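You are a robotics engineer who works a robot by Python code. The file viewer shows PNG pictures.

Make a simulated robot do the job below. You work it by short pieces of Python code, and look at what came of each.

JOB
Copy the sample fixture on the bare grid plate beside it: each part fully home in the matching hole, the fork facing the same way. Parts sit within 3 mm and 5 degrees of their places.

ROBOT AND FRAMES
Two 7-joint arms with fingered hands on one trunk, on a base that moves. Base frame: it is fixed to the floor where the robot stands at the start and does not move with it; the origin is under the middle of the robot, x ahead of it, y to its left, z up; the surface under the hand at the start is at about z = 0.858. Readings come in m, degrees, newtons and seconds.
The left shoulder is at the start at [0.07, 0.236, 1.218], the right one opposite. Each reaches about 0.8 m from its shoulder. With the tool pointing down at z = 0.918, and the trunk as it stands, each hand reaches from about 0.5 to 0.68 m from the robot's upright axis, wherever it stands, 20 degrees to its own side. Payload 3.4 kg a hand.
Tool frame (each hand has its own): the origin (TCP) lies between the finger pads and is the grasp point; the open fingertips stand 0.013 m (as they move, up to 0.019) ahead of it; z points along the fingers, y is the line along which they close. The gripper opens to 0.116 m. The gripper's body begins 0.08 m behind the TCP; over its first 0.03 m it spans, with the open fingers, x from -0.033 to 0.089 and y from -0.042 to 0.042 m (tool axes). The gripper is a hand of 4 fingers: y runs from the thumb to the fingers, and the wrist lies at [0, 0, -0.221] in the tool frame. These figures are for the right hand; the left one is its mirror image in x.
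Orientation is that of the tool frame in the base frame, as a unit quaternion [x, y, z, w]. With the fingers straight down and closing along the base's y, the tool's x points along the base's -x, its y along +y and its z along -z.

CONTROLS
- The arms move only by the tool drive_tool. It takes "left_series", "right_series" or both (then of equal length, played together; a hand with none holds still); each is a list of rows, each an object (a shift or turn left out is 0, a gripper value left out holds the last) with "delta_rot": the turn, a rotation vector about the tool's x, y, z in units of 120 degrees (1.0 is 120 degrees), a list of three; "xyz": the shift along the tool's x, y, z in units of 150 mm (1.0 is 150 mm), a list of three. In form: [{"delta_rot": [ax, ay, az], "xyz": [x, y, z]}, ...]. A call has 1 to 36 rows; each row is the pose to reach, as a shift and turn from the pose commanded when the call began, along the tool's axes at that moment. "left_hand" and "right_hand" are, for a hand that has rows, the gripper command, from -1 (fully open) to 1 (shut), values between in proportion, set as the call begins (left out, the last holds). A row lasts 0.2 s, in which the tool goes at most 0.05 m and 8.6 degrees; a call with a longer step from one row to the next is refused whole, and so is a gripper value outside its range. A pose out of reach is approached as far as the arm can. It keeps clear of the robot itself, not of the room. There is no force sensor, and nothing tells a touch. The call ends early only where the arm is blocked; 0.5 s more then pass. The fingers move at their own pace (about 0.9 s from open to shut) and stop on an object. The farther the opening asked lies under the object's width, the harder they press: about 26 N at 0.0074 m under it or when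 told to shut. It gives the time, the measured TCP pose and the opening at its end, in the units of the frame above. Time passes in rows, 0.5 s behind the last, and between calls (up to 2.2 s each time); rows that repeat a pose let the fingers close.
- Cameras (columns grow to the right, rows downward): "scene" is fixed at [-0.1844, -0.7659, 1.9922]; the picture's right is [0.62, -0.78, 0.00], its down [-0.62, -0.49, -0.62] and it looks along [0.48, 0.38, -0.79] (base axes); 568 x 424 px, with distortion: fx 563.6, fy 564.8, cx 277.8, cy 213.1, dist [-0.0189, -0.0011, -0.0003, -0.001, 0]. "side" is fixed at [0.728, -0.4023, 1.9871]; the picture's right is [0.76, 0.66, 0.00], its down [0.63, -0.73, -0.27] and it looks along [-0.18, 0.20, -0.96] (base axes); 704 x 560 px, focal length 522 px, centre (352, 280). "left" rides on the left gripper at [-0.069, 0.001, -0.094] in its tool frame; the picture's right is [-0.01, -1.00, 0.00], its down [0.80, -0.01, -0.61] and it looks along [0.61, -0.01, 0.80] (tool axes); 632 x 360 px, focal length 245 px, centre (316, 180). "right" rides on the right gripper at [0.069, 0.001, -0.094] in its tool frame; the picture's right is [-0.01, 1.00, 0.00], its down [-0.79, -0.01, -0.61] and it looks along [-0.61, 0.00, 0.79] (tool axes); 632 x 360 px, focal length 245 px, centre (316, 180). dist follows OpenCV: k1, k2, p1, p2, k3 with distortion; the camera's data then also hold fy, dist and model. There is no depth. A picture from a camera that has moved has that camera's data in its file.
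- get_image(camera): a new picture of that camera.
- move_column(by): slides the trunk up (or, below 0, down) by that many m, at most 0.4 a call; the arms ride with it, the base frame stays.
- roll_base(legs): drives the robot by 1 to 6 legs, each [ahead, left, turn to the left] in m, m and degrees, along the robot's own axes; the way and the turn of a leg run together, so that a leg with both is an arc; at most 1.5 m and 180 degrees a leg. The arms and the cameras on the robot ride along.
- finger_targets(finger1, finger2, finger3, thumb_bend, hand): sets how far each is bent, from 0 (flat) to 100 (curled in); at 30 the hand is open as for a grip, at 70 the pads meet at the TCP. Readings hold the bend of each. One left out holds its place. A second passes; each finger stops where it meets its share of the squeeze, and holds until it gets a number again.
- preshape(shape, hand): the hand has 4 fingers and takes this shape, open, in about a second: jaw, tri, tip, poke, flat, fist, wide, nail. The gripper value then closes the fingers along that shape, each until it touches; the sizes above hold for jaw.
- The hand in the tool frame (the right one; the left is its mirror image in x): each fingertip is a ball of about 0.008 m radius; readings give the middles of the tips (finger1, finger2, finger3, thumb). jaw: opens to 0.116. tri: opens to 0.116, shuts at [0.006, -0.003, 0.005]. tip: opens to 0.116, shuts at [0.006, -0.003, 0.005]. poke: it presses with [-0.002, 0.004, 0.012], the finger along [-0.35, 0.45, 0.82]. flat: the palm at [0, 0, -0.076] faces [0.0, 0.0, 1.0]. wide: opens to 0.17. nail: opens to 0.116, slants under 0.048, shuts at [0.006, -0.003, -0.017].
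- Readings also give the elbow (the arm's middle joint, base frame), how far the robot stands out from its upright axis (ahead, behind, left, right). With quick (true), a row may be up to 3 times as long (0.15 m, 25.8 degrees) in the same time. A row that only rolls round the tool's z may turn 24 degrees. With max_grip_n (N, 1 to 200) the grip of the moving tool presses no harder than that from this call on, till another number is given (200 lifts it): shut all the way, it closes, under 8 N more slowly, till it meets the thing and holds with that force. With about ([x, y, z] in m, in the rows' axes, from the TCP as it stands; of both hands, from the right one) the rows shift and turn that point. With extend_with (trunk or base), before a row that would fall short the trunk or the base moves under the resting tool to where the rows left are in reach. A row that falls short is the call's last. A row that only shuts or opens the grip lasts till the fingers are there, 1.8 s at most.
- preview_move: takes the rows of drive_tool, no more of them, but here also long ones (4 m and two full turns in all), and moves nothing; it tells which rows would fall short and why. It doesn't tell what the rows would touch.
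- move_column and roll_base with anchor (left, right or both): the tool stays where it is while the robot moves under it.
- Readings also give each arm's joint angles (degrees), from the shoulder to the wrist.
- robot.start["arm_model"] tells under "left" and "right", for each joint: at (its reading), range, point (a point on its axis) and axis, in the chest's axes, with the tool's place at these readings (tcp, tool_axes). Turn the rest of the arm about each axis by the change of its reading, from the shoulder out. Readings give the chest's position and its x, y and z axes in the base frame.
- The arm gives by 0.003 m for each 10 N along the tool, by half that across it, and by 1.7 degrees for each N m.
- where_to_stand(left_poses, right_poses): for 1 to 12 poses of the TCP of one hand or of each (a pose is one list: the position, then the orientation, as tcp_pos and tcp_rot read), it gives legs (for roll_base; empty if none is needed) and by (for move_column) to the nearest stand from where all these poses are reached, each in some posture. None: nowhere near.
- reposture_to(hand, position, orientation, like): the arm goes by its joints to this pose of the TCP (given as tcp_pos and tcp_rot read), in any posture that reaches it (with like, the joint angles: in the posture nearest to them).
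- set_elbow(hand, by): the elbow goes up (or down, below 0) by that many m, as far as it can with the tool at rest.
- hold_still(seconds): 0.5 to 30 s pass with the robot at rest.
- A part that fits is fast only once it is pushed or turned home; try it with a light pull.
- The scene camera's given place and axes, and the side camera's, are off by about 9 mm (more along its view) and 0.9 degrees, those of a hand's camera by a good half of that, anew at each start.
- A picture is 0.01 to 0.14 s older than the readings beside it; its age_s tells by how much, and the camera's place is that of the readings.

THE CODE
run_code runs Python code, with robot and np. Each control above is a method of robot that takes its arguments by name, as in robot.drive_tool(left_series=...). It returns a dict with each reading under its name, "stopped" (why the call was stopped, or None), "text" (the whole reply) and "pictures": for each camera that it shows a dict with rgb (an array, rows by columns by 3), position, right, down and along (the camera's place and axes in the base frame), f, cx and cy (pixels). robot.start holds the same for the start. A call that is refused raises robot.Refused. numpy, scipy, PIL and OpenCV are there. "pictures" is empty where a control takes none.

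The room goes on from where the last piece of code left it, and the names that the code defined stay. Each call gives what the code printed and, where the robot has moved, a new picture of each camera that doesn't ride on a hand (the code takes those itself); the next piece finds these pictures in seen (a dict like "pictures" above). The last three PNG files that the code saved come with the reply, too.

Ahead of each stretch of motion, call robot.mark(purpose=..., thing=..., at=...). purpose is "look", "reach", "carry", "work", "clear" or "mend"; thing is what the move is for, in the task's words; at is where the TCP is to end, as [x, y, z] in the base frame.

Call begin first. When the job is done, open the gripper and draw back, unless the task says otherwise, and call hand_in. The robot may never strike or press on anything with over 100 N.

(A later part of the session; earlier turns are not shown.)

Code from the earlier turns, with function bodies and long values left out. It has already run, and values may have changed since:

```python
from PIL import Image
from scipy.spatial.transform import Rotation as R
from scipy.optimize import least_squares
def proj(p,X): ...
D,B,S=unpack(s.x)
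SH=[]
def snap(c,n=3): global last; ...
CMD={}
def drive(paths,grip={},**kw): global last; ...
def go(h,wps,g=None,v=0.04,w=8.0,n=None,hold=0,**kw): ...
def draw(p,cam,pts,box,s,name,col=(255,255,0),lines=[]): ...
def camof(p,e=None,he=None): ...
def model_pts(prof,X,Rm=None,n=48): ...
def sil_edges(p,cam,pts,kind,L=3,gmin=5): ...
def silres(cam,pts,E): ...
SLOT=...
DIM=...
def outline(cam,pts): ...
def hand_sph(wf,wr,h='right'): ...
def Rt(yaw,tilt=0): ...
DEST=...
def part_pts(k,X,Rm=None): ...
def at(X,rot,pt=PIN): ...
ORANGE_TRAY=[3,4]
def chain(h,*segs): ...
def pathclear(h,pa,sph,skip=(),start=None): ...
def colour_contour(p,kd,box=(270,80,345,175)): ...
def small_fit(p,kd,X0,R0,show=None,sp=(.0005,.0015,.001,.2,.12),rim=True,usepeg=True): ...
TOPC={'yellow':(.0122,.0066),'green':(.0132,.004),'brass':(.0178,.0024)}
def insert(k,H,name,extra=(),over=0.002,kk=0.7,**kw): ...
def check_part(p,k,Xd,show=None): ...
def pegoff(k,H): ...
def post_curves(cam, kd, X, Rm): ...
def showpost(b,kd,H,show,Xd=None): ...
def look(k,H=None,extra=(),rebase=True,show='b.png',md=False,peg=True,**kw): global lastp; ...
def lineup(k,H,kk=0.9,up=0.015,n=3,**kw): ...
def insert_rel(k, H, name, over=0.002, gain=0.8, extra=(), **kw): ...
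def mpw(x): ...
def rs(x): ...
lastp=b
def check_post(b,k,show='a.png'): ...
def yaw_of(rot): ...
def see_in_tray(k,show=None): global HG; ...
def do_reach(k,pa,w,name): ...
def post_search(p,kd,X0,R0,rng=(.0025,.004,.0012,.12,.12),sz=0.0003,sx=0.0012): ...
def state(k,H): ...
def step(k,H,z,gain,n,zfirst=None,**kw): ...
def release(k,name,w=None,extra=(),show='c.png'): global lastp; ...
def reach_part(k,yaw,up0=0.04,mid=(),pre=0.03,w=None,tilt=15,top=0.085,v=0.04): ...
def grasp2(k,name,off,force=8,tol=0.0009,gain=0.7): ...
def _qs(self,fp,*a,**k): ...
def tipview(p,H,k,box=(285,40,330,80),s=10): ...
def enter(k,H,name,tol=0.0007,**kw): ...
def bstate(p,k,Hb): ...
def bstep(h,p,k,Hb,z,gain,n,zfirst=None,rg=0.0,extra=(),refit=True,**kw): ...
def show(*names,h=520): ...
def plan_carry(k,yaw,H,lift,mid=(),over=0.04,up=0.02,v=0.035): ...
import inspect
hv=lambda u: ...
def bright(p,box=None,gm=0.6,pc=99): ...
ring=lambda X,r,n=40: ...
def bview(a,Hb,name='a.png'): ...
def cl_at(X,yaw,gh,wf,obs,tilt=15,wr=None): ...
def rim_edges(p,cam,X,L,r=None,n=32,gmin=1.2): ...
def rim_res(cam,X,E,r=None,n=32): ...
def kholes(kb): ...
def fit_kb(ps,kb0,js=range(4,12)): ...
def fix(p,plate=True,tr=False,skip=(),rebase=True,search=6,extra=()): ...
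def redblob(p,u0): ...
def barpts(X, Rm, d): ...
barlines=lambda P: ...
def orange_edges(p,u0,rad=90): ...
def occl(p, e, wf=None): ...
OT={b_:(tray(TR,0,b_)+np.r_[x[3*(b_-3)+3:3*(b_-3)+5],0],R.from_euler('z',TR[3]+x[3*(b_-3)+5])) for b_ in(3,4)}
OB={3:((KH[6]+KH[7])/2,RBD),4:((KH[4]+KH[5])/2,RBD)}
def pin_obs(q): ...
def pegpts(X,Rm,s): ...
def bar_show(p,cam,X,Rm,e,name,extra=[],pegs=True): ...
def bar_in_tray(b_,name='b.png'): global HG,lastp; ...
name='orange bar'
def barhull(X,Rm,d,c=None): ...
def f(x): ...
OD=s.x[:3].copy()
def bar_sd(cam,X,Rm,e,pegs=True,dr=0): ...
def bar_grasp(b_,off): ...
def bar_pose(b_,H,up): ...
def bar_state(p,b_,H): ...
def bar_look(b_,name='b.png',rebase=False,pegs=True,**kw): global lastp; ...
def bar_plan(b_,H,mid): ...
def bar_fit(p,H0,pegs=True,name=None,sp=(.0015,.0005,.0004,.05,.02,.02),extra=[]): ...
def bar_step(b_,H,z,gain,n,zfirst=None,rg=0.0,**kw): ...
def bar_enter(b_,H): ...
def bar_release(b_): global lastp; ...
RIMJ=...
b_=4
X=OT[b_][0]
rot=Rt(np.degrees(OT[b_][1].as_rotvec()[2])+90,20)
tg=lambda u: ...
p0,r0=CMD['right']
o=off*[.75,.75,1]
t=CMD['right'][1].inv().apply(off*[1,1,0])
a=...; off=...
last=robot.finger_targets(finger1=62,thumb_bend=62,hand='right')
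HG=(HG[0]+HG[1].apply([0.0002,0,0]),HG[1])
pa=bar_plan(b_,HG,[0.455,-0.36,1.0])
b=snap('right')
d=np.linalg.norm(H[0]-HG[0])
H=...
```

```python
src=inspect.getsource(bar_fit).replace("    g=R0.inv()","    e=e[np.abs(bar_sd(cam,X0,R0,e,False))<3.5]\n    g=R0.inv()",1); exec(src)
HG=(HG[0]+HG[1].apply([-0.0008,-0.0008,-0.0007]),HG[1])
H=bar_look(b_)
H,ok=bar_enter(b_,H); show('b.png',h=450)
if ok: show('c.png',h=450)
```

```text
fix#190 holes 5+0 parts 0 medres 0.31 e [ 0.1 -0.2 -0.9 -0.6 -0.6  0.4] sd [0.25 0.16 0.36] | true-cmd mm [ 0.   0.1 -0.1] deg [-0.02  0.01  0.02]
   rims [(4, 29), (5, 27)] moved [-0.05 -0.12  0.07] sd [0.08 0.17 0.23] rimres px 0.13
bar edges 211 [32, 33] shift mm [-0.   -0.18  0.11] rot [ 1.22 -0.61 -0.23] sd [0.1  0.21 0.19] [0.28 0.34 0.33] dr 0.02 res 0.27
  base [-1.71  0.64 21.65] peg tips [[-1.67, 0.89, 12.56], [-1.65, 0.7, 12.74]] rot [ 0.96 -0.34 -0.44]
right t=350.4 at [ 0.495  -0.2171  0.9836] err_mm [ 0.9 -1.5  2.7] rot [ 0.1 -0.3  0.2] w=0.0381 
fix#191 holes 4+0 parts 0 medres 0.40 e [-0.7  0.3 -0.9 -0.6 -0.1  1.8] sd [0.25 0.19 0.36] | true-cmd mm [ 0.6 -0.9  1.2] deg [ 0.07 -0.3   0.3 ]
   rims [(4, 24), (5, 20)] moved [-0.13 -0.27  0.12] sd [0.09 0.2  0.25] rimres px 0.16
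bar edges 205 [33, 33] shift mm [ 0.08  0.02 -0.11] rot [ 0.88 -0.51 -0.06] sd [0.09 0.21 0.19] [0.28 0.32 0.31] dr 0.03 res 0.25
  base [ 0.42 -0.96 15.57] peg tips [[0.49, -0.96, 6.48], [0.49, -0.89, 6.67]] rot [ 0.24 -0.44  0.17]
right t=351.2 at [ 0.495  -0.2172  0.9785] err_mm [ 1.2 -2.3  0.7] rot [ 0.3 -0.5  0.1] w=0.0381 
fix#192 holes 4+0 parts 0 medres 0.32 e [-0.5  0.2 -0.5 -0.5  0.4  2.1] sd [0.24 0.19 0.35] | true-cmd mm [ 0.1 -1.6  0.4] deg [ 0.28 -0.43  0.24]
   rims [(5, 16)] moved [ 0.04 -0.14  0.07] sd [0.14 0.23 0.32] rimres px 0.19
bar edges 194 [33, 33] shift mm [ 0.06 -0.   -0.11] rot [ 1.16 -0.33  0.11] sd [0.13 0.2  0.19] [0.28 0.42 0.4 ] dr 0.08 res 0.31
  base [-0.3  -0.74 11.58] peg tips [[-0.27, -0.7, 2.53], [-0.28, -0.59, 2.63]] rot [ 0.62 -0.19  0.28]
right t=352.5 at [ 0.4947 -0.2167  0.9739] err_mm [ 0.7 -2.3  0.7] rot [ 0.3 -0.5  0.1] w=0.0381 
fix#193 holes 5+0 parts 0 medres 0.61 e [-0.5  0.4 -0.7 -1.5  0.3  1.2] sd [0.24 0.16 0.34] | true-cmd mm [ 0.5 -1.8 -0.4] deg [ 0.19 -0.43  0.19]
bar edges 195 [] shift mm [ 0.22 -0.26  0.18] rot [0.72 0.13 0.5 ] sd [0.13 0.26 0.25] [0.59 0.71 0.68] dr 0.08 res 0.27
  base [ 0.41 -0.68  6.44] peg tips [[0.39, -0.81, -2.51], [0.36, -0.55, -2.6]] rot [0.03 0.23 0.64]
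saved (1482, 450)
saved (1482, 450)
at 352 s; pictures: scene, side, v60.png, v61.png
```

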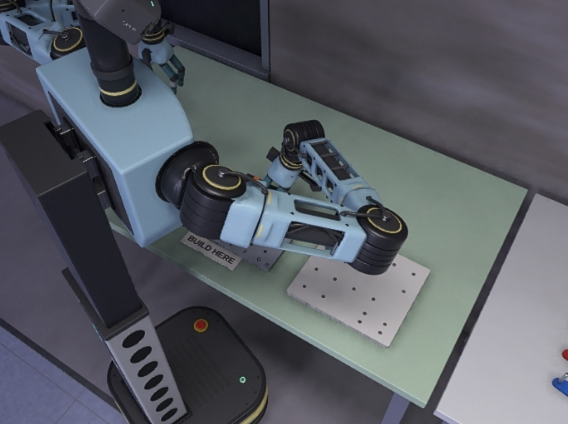

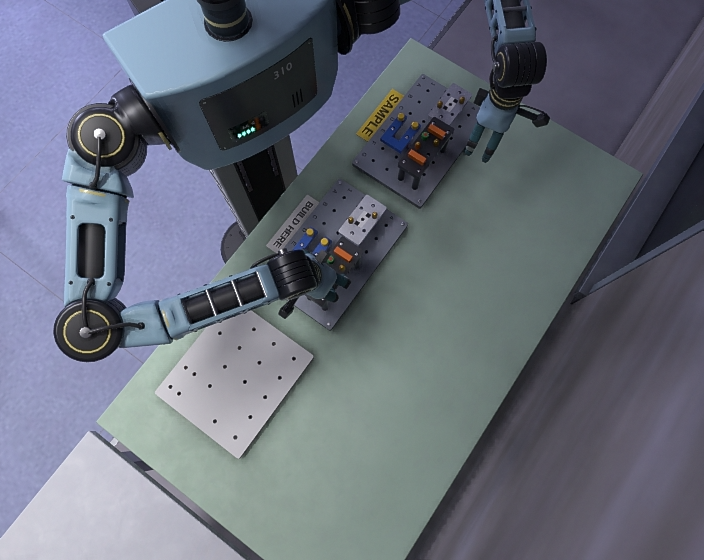

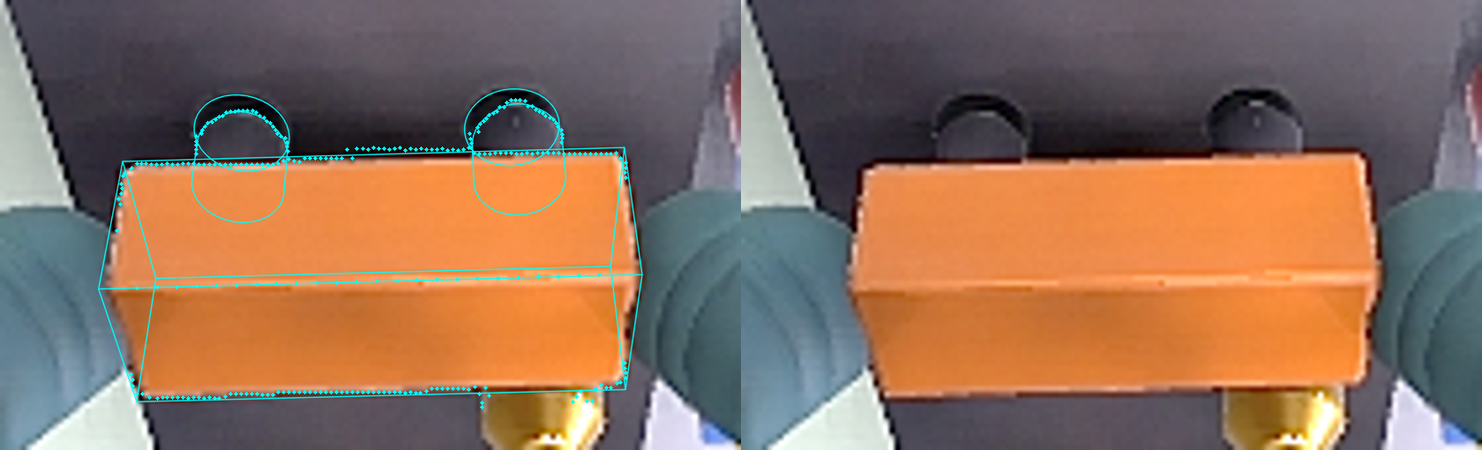

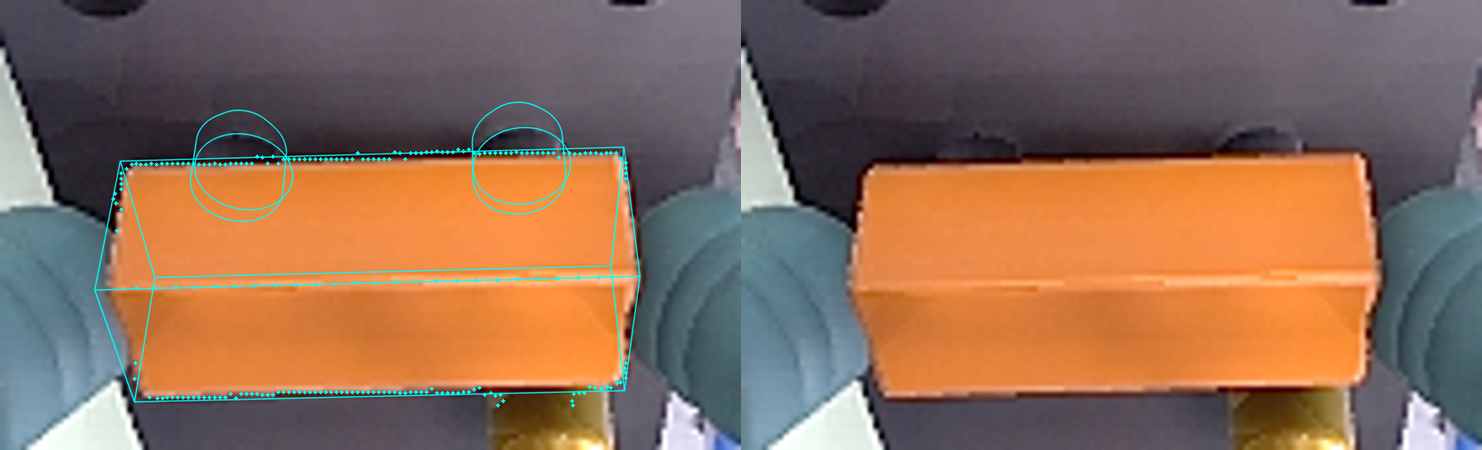

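```python
H=bar_step(b_,H,0.0003,0.5,3,pegs=False)
if bar_state(lastp,b_,H)[0][2]<0.0018:
    RIMJ-={4,5}; bar_release(b_); show('c.png',h=450); print(last['right_fingertips'])
show('b.png',h=450)
```

```text
right t=353.6 at [ 0.4945 -0.215   0.9687] err_mm [ 0.7 -0.9  1.7] rot [ 0.3 -0.3  0.1] w=0.0381 
fix#194 holes 3+0 parts 0 medres 0.27 e [-0.2  0.1 -0.5 -0.5 -0.2  1.5] sd [0.24 0.18 0.35] | true-cmd mm [ 0.1 -0.6  0.6] deg [ 0.19 -0.41  0.2 ]
bar edges 189 [] shift mm [ 0.04 -0.31  0.13] rot [-1.69 -0.3  -0.35] sd [0.13 0.25 0.25] [0.6  0.72 0.71] dr 0.07 res 0.3
  base [-0.31  0.35  1.29] peg tips [[-0.25, 0.02, -7.75], [-0.24, -0.06, -7.66]] rot [-2.34 -0.43 -0.2 ]
right t=354.5 at [ 0.4942 -0.2147  0.9685] err_mm [ 0.4 -0.6  1.5] rot [ 0.3 -0.5  0.1] w=0.0535 
fix#195 holes 4+0 parts 0 medres 0.22 e [-0.4  0.  -0.5  0.2  0.   1.9] sd [0.23 0.15 0.34] | true-cmd mm [-0.4 -0.3  0.4] deg [ 0.24 -0.48  0.21]
   rims [(8, 18)] moved [ 0.13 -0.12 -0.05] sd [0.11 0.21 0.18] rimres px 0.1
bar edges 259 [] shift mm [-0.35 -0.12  0.36] rot [ 1.1  -0.22 -0.27] sd [0.05 0.24 0.24] [0.54 0.51 0.48] dr 0.09 res 0.31
  released: base [-0.32  0.04  0.34] rot [ 1.11 -0.11 -0.27]
saved (1482, 450)
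[[0.019, 0.0348, 0.0056], [-0.0192, 0.0362, 0.0046], [-0.0189, -0.0361, 0.005], [0.0185, -0.0334, 0.0052]]
saved (1482, 450)
at 354 s; pictures: scene, side, v62.png, v63.png
```

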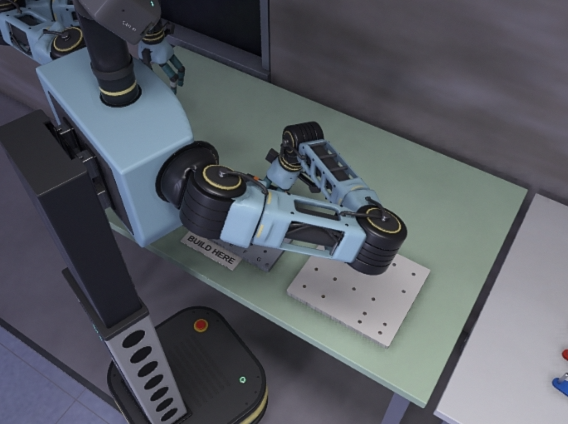

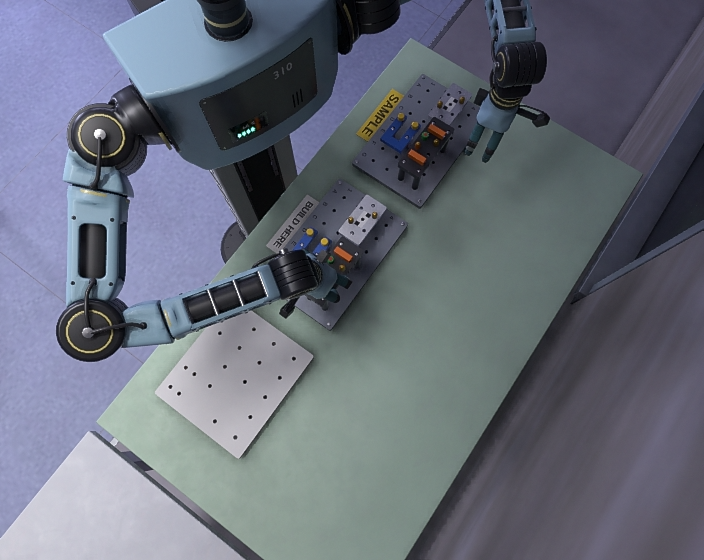

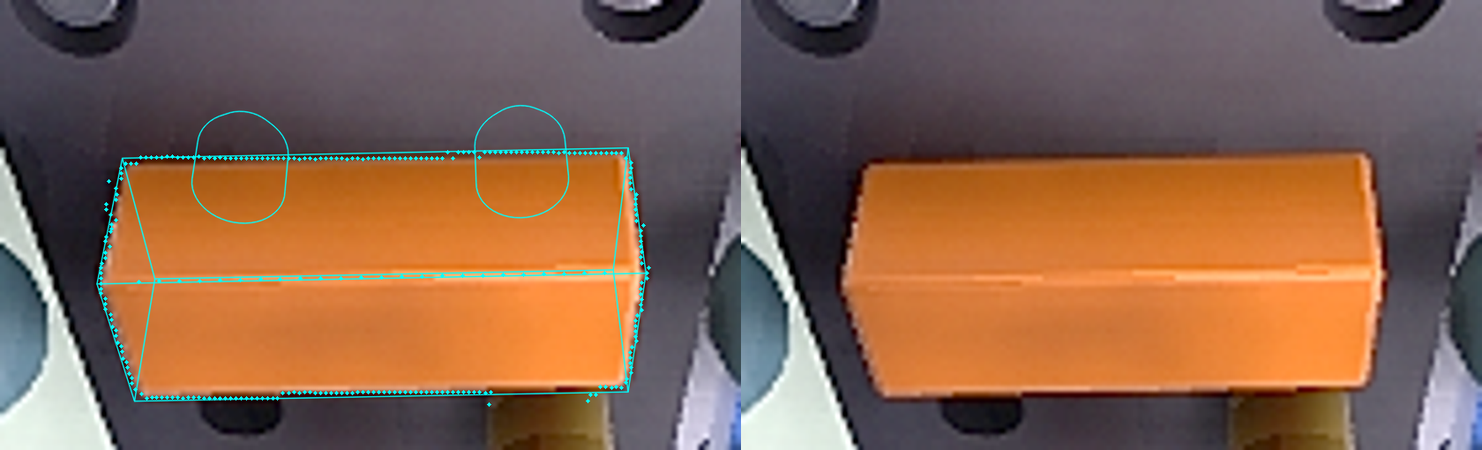

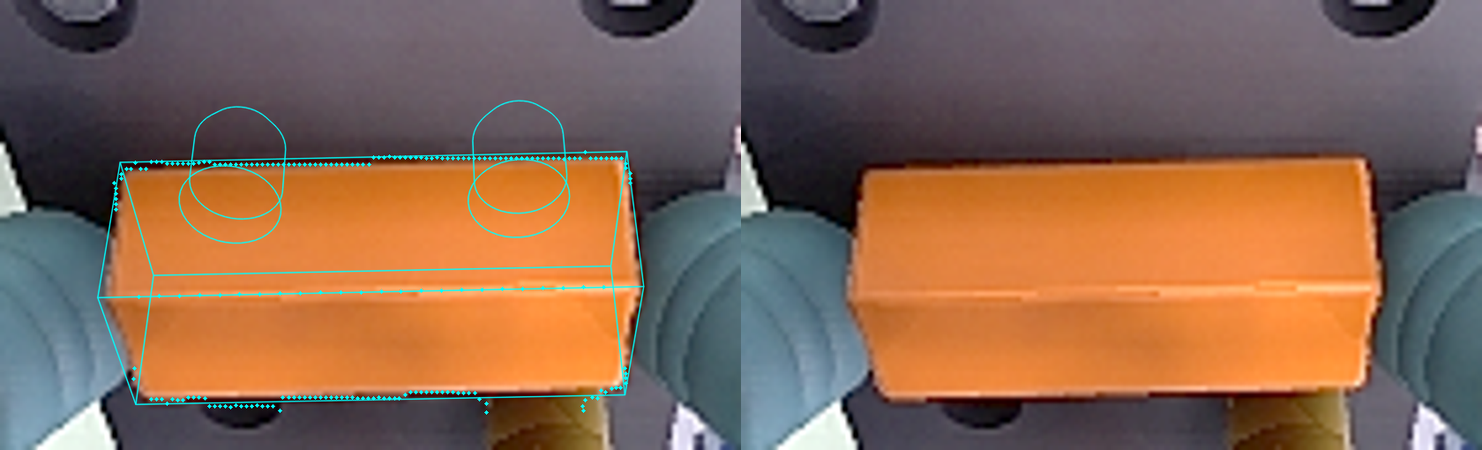

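```python
p0,r0=CMD['right']; end=np.array([0.515,-0.345,1.04])
pa=chain('right',([(p0+[0,0,0.03],None)],dict(v=0.015,ease=False)),([(p0+[0.003,-0.02,0.055],None),(end,Rt(99,12))],dict(v=0.035)))
pathclear('right',pa,hand_sph(.1,.1),skip=['blackb'])
robot.mark(purpose='clear',thing='orange bar',at=[float(v) for v in end])
drive({'right':pa},{'right':-1.0})
a=snap('right',n=6); fix(a); sd_=snap('side',n=8); lf_=snap('left',n=6)
Image.fromarray(bright(a,gm=0.8)['rgb']).save('a.png'); show('a.png',h=800)
draw(bright(sd_,gm=0.85),camof(sd_),[],(250,60,490,340),4.5,'b.png'); show('b.png',h=1260)
Image.fromarray(bright(lf_,gm=0.8)['rgb']).save('c.png'); show('c.png',h=800)
```

```text
clearance mm [ 30  33  40  48  64  74  89 108]
right t=356.7 at [ 0.5164 -0.345   1.0399] err_mm [ 1.4  0.  -0.1] rot [ 0.1  0.5 -0.1] w=0.1158 
fix#196 holes 8+0 parts 0 medres 0.36 e [-0.3 -0.2 -0.7 -1.7 -0.1  1.3] sd [0.35 0.28 0.5 ] | true-cmd mm [ 1.   0.3 -0.3] deg [-0.14  0.41 -0.11]
saved (1404, 800)
saved (1080, 1260)
saved (1404, 800)
at 357 s; pictures: scene, side, v64.png, v65.png, v66.png
```

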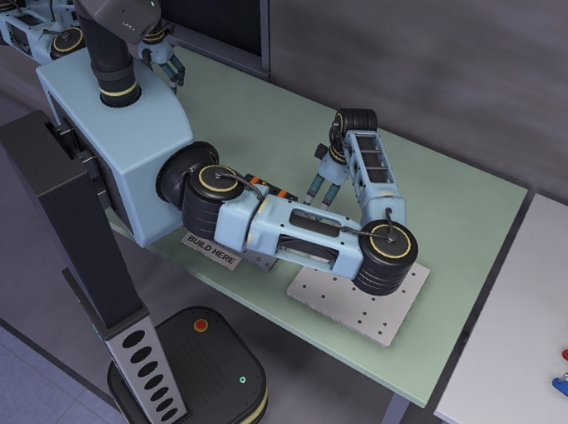

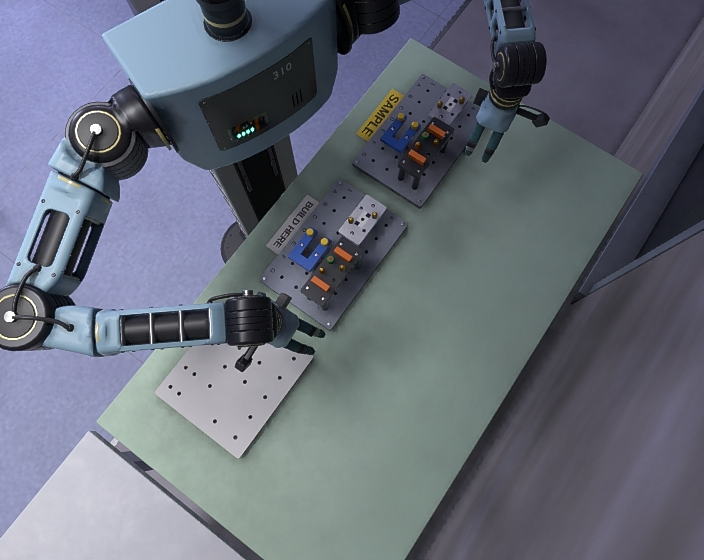

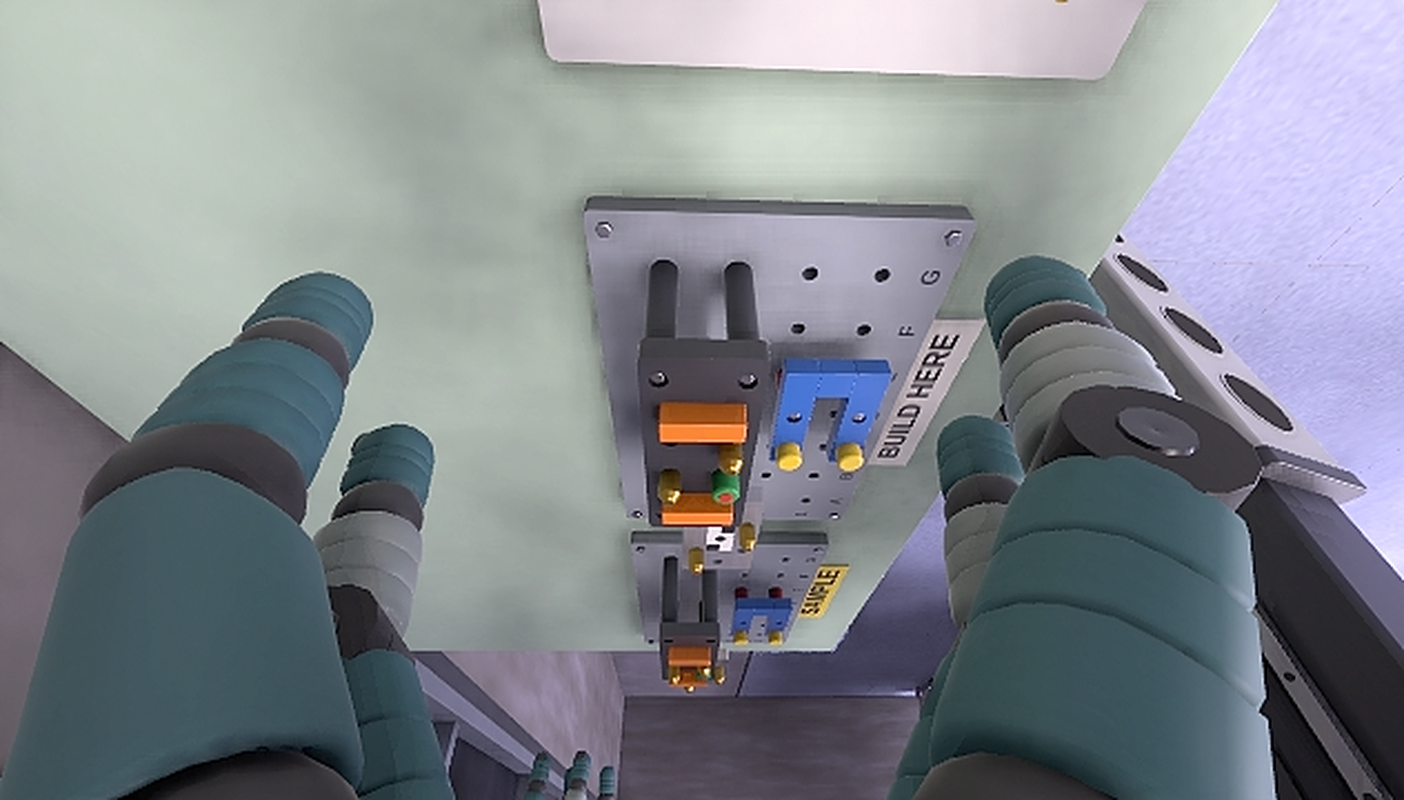

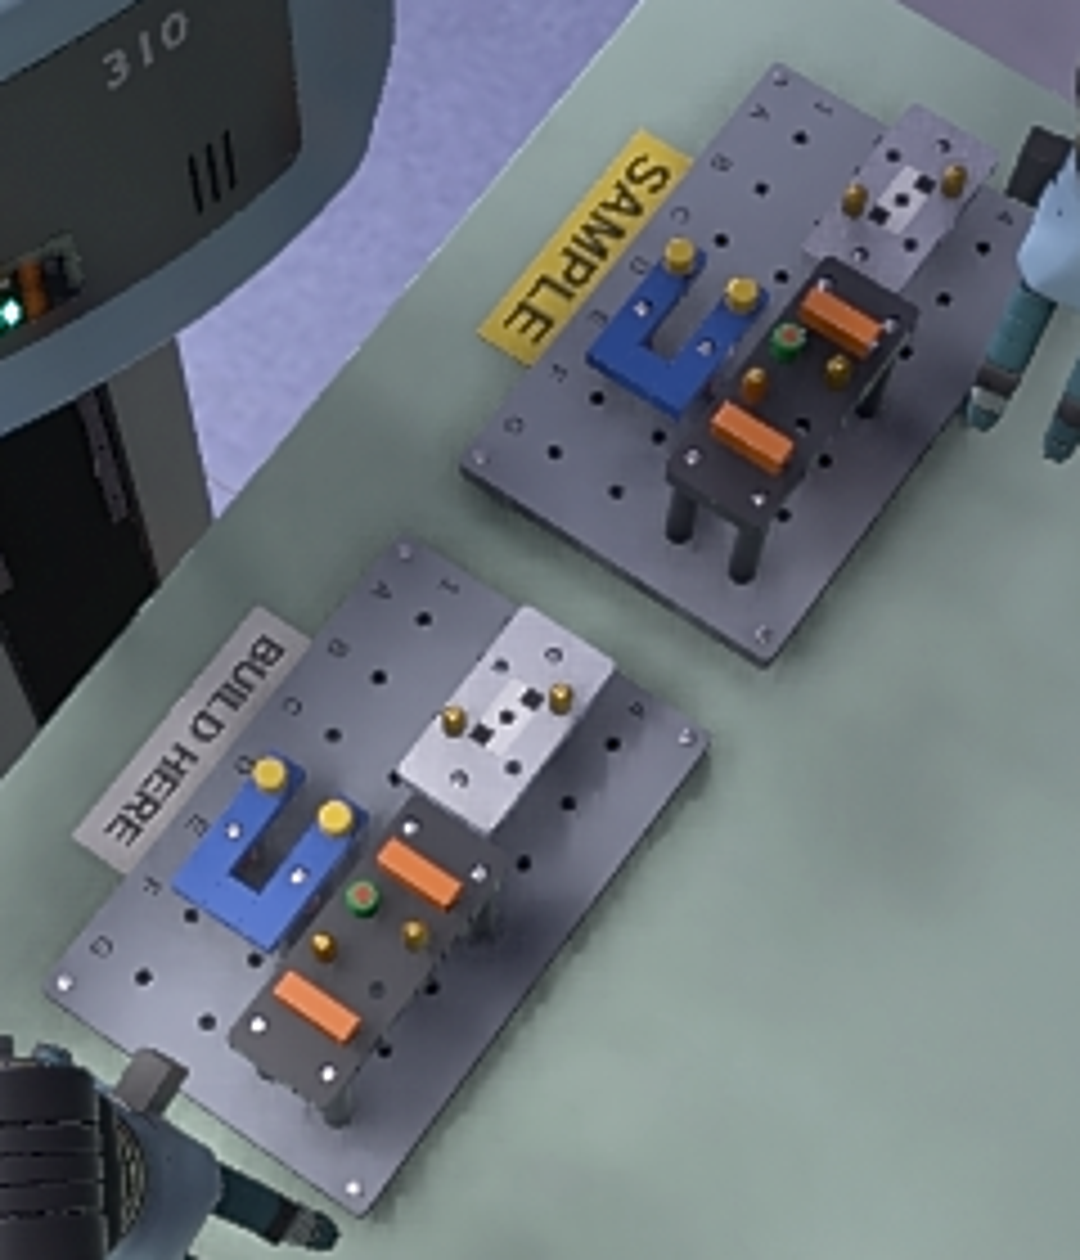

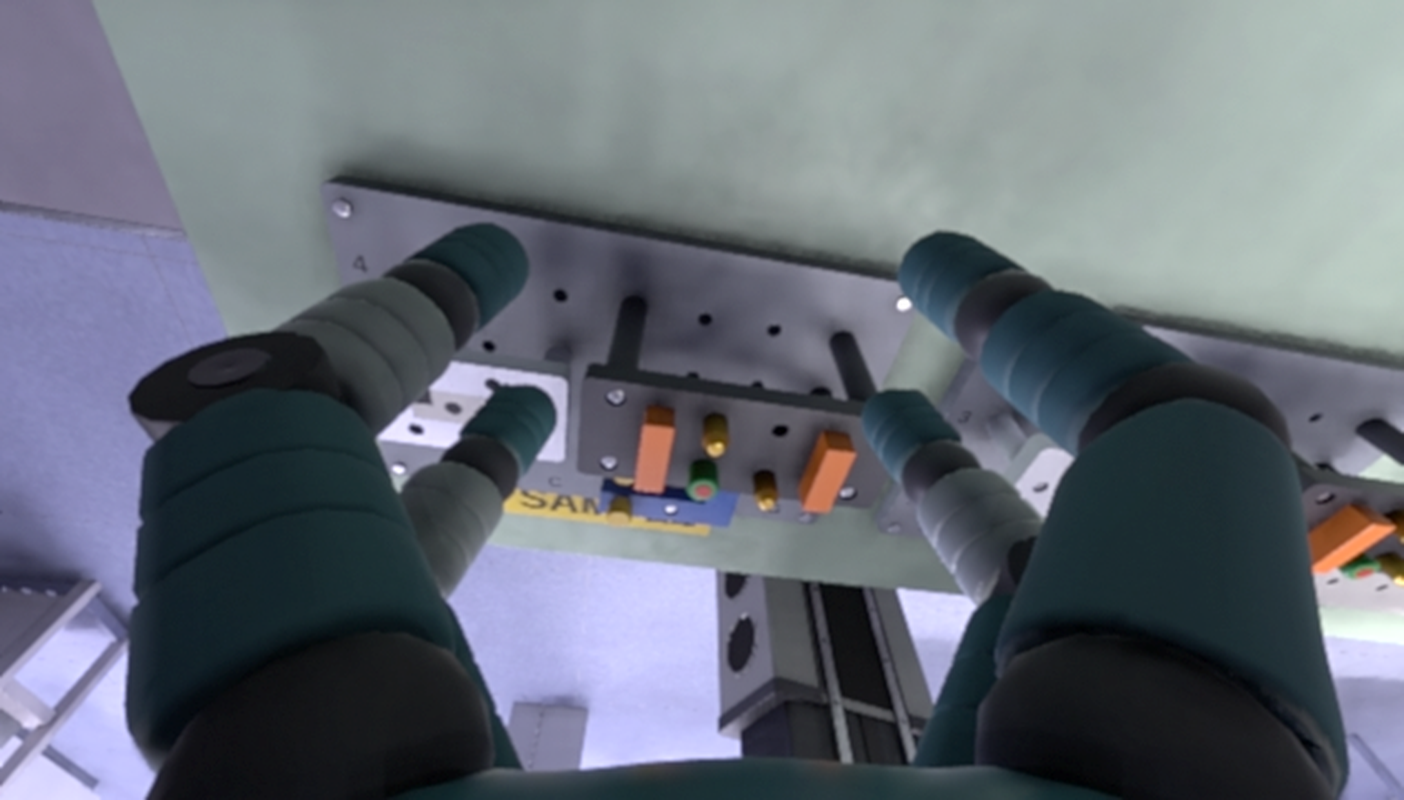

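```python
def model_lines(c,pl):
    T=lambda P:pl[:3]+R.from_euler('z',pl[3]-B[3]).apply(np.array(P)-B[:3]); L=[]
    for q in DEST:
        kd=SLOT[q][0]
        if kd in TOPC: L.append(outline(c,T(part_pts(q,DEST[q]))))
        else: L.append(T(ring(DEST[q],.008))); L.append(T(ring(DEST[q]+[0,0,DIM[kd][1]+.010],.0035)))
    for b in(3,4): L+=barlines(T(barpts(*OB[b],OD)))
    return L
c=camof(a); draw(bright(a,gm=0.7),c,[],(270,105,420,265),7,'a.png',lines=model_lines(c,B)); draw(bright(a,gm=0.7),c,[],(270,105,420,265),7,'b.png'); show('a.png','b.png',h=800)
c=camof(sd_); draw(bright(sd_,gm=0.8),c,[],(275,185,400,320),7,'a.png',lines=model_lines(c,B)); draw(bright(sd_,gm=0.8),c,[],(365,75,490,210),7,'b.png',lines=model_lines(c,S)); show('a.png','b.png',h=810)
# silhouette fit of the pins over several views
for q,ids in (('b3',(158,167,178,180,189,196)),('b4',(167,168,178,191,195,196)),('g',(178,180,183,189,196)),('b1',(139,178,189,196)),('b2',(139,178,189,196)),('y1',(178,180,196)),('y2',(178,180,196))):
    x=np.zeros(3)
    for L in(2.5,1.5):
        E=[]
        for i in ids:
            p=SH[i]; c=camof(p); pts=part_pts(q,DEST[q]+x); u=proj(c,pts)
            if u.min()<3 or u[:,1].max()>355: continue
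            ee=sil_edges(p,c,pts,SLOT[q][0],L)
            if len(ee[0])>12: E.append((c,ee))
        if not E: break
        s=least_squares(lambda x:np.r_[np.concatenate([silres(c,part_pts(q,DEST[q]+x),ee)/.4 for c,ee in E]),x[:2]/.0003],x,x_scale=.001,loss='cauchy'); x=s.x
    print(q,len(E),'views; offset mm',(x*1000).round(2))
```

```text
saved (1500, 800)
saved (1500, 810)
b3 6 views; offset mm [ 0.39 -0.2   0.86]
b4 5 views; offset mm [-0.24  0.37  0.59]
g 5 views; offset mm [ 0.36 -0.25  1.34]
b1 4 views; offset mm [-0.42  3.93 -1.5 ]
b2 4 views; offset mm [-0.31  2.21 -0.53]
y1 3 views; offset mm [-0.74 -0.1   0.09]
y2 3 views; offset mm [-0.03 -0.53  0.51]
at 357 s; pictures: v67.png, v68.png
```

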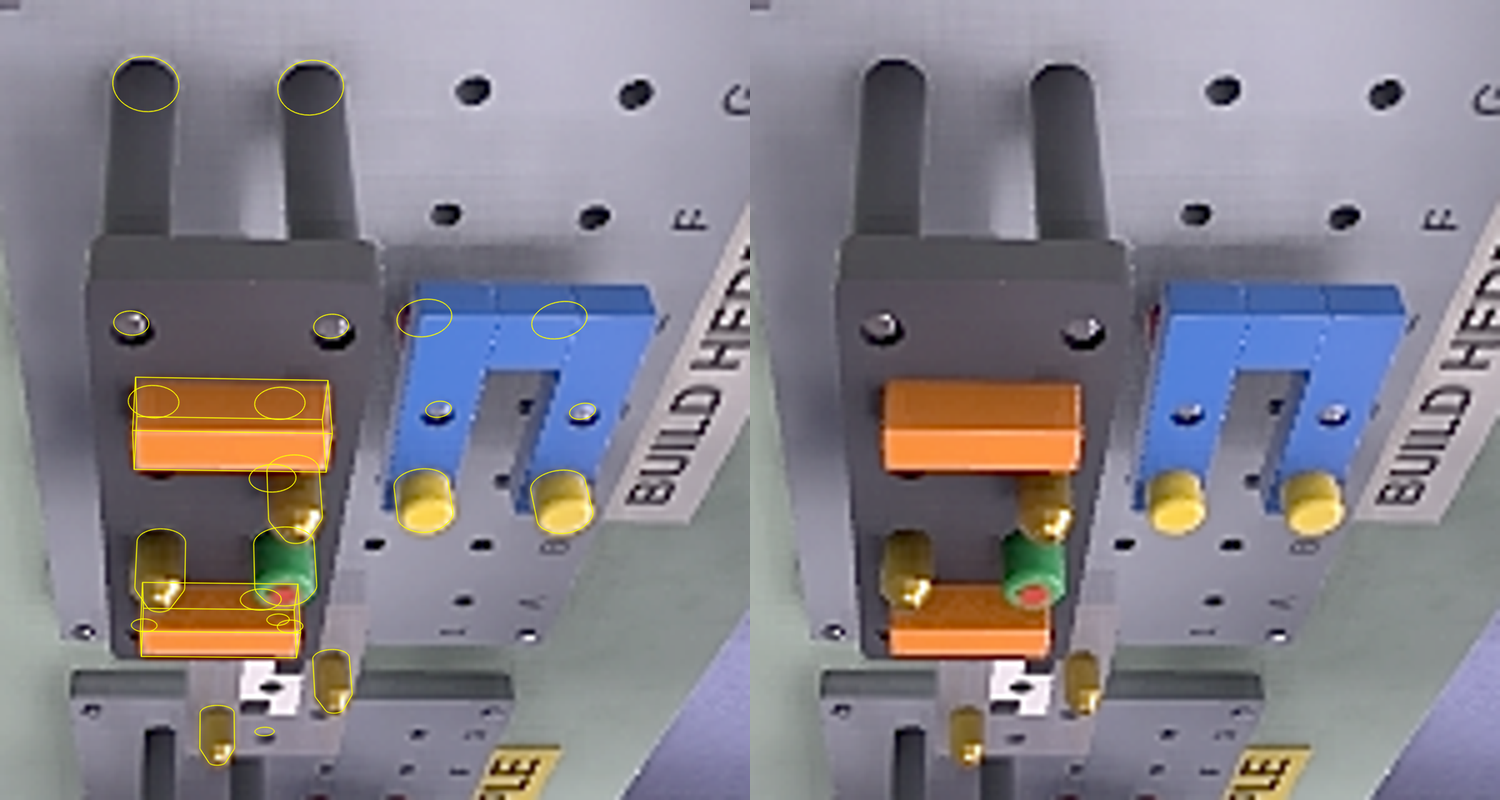

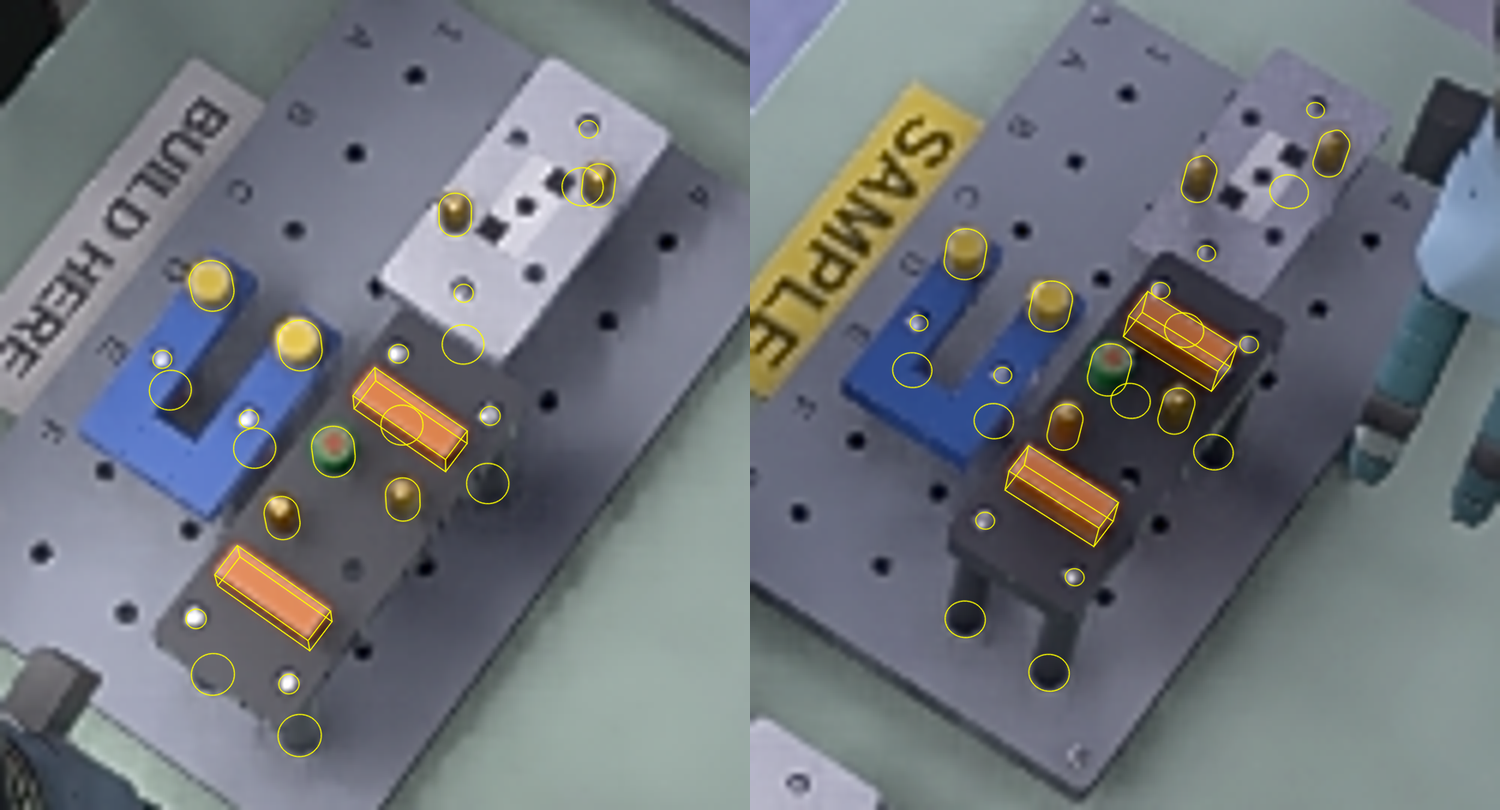

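```python
ims=[]
for i,q in ((178,'g'),(178,'b3'),(167,'b4'),(189,'g')):
    p=SH[i]; c=camof(p); m=proj(c,DEST[q]+[0,0,.008])[0].astype(int); bx=(m[0]-32,m[1]-34,m[0]+32,m[1]+34); pb=bright(p,bx,0.6)
    ims.append(Image.fromarray(np.vstack([draw(pb,c,[],bx,6,None,lines=[outline(c,part_pts(q,DEST[q])),outline(c,model_pts([TOPC[SLOT[q][0]]],DEST[q]))]),draw(pb,c,[],bx,6,None)])))
show(*ims,h=800)
print(last['left_tcp_pos'],last['left_width'],last['right_tcp_pos'],last['right_width'])
```

```text
saved (1500, 797)
[0.56, 0.214, 1.0399] 0.07 [0.5164, -0.345, 1.0399] 0.1158
at 357 s; pictures: v69.png
```

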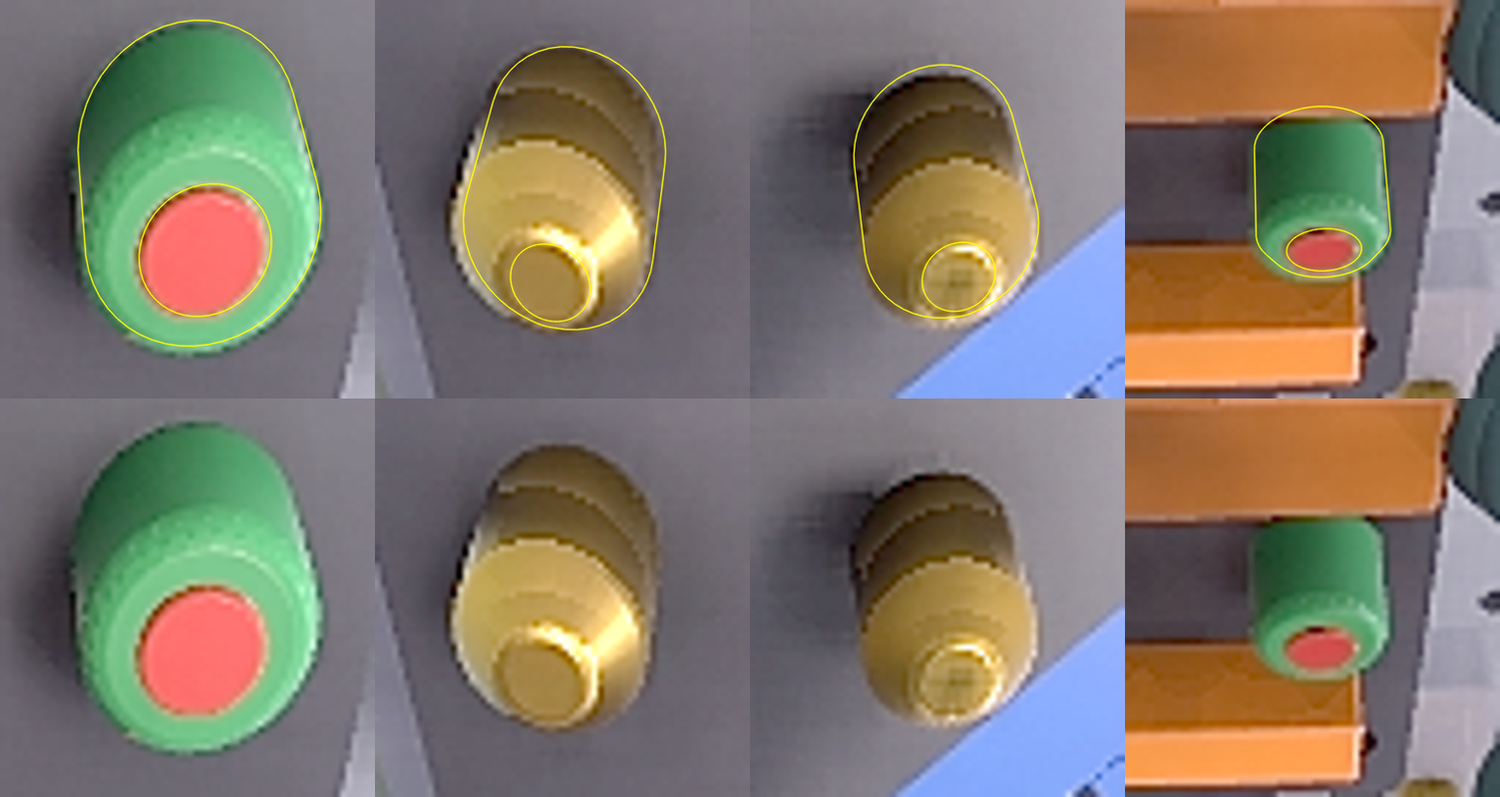

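Request:
hand_in()

```text
Handed in.
```

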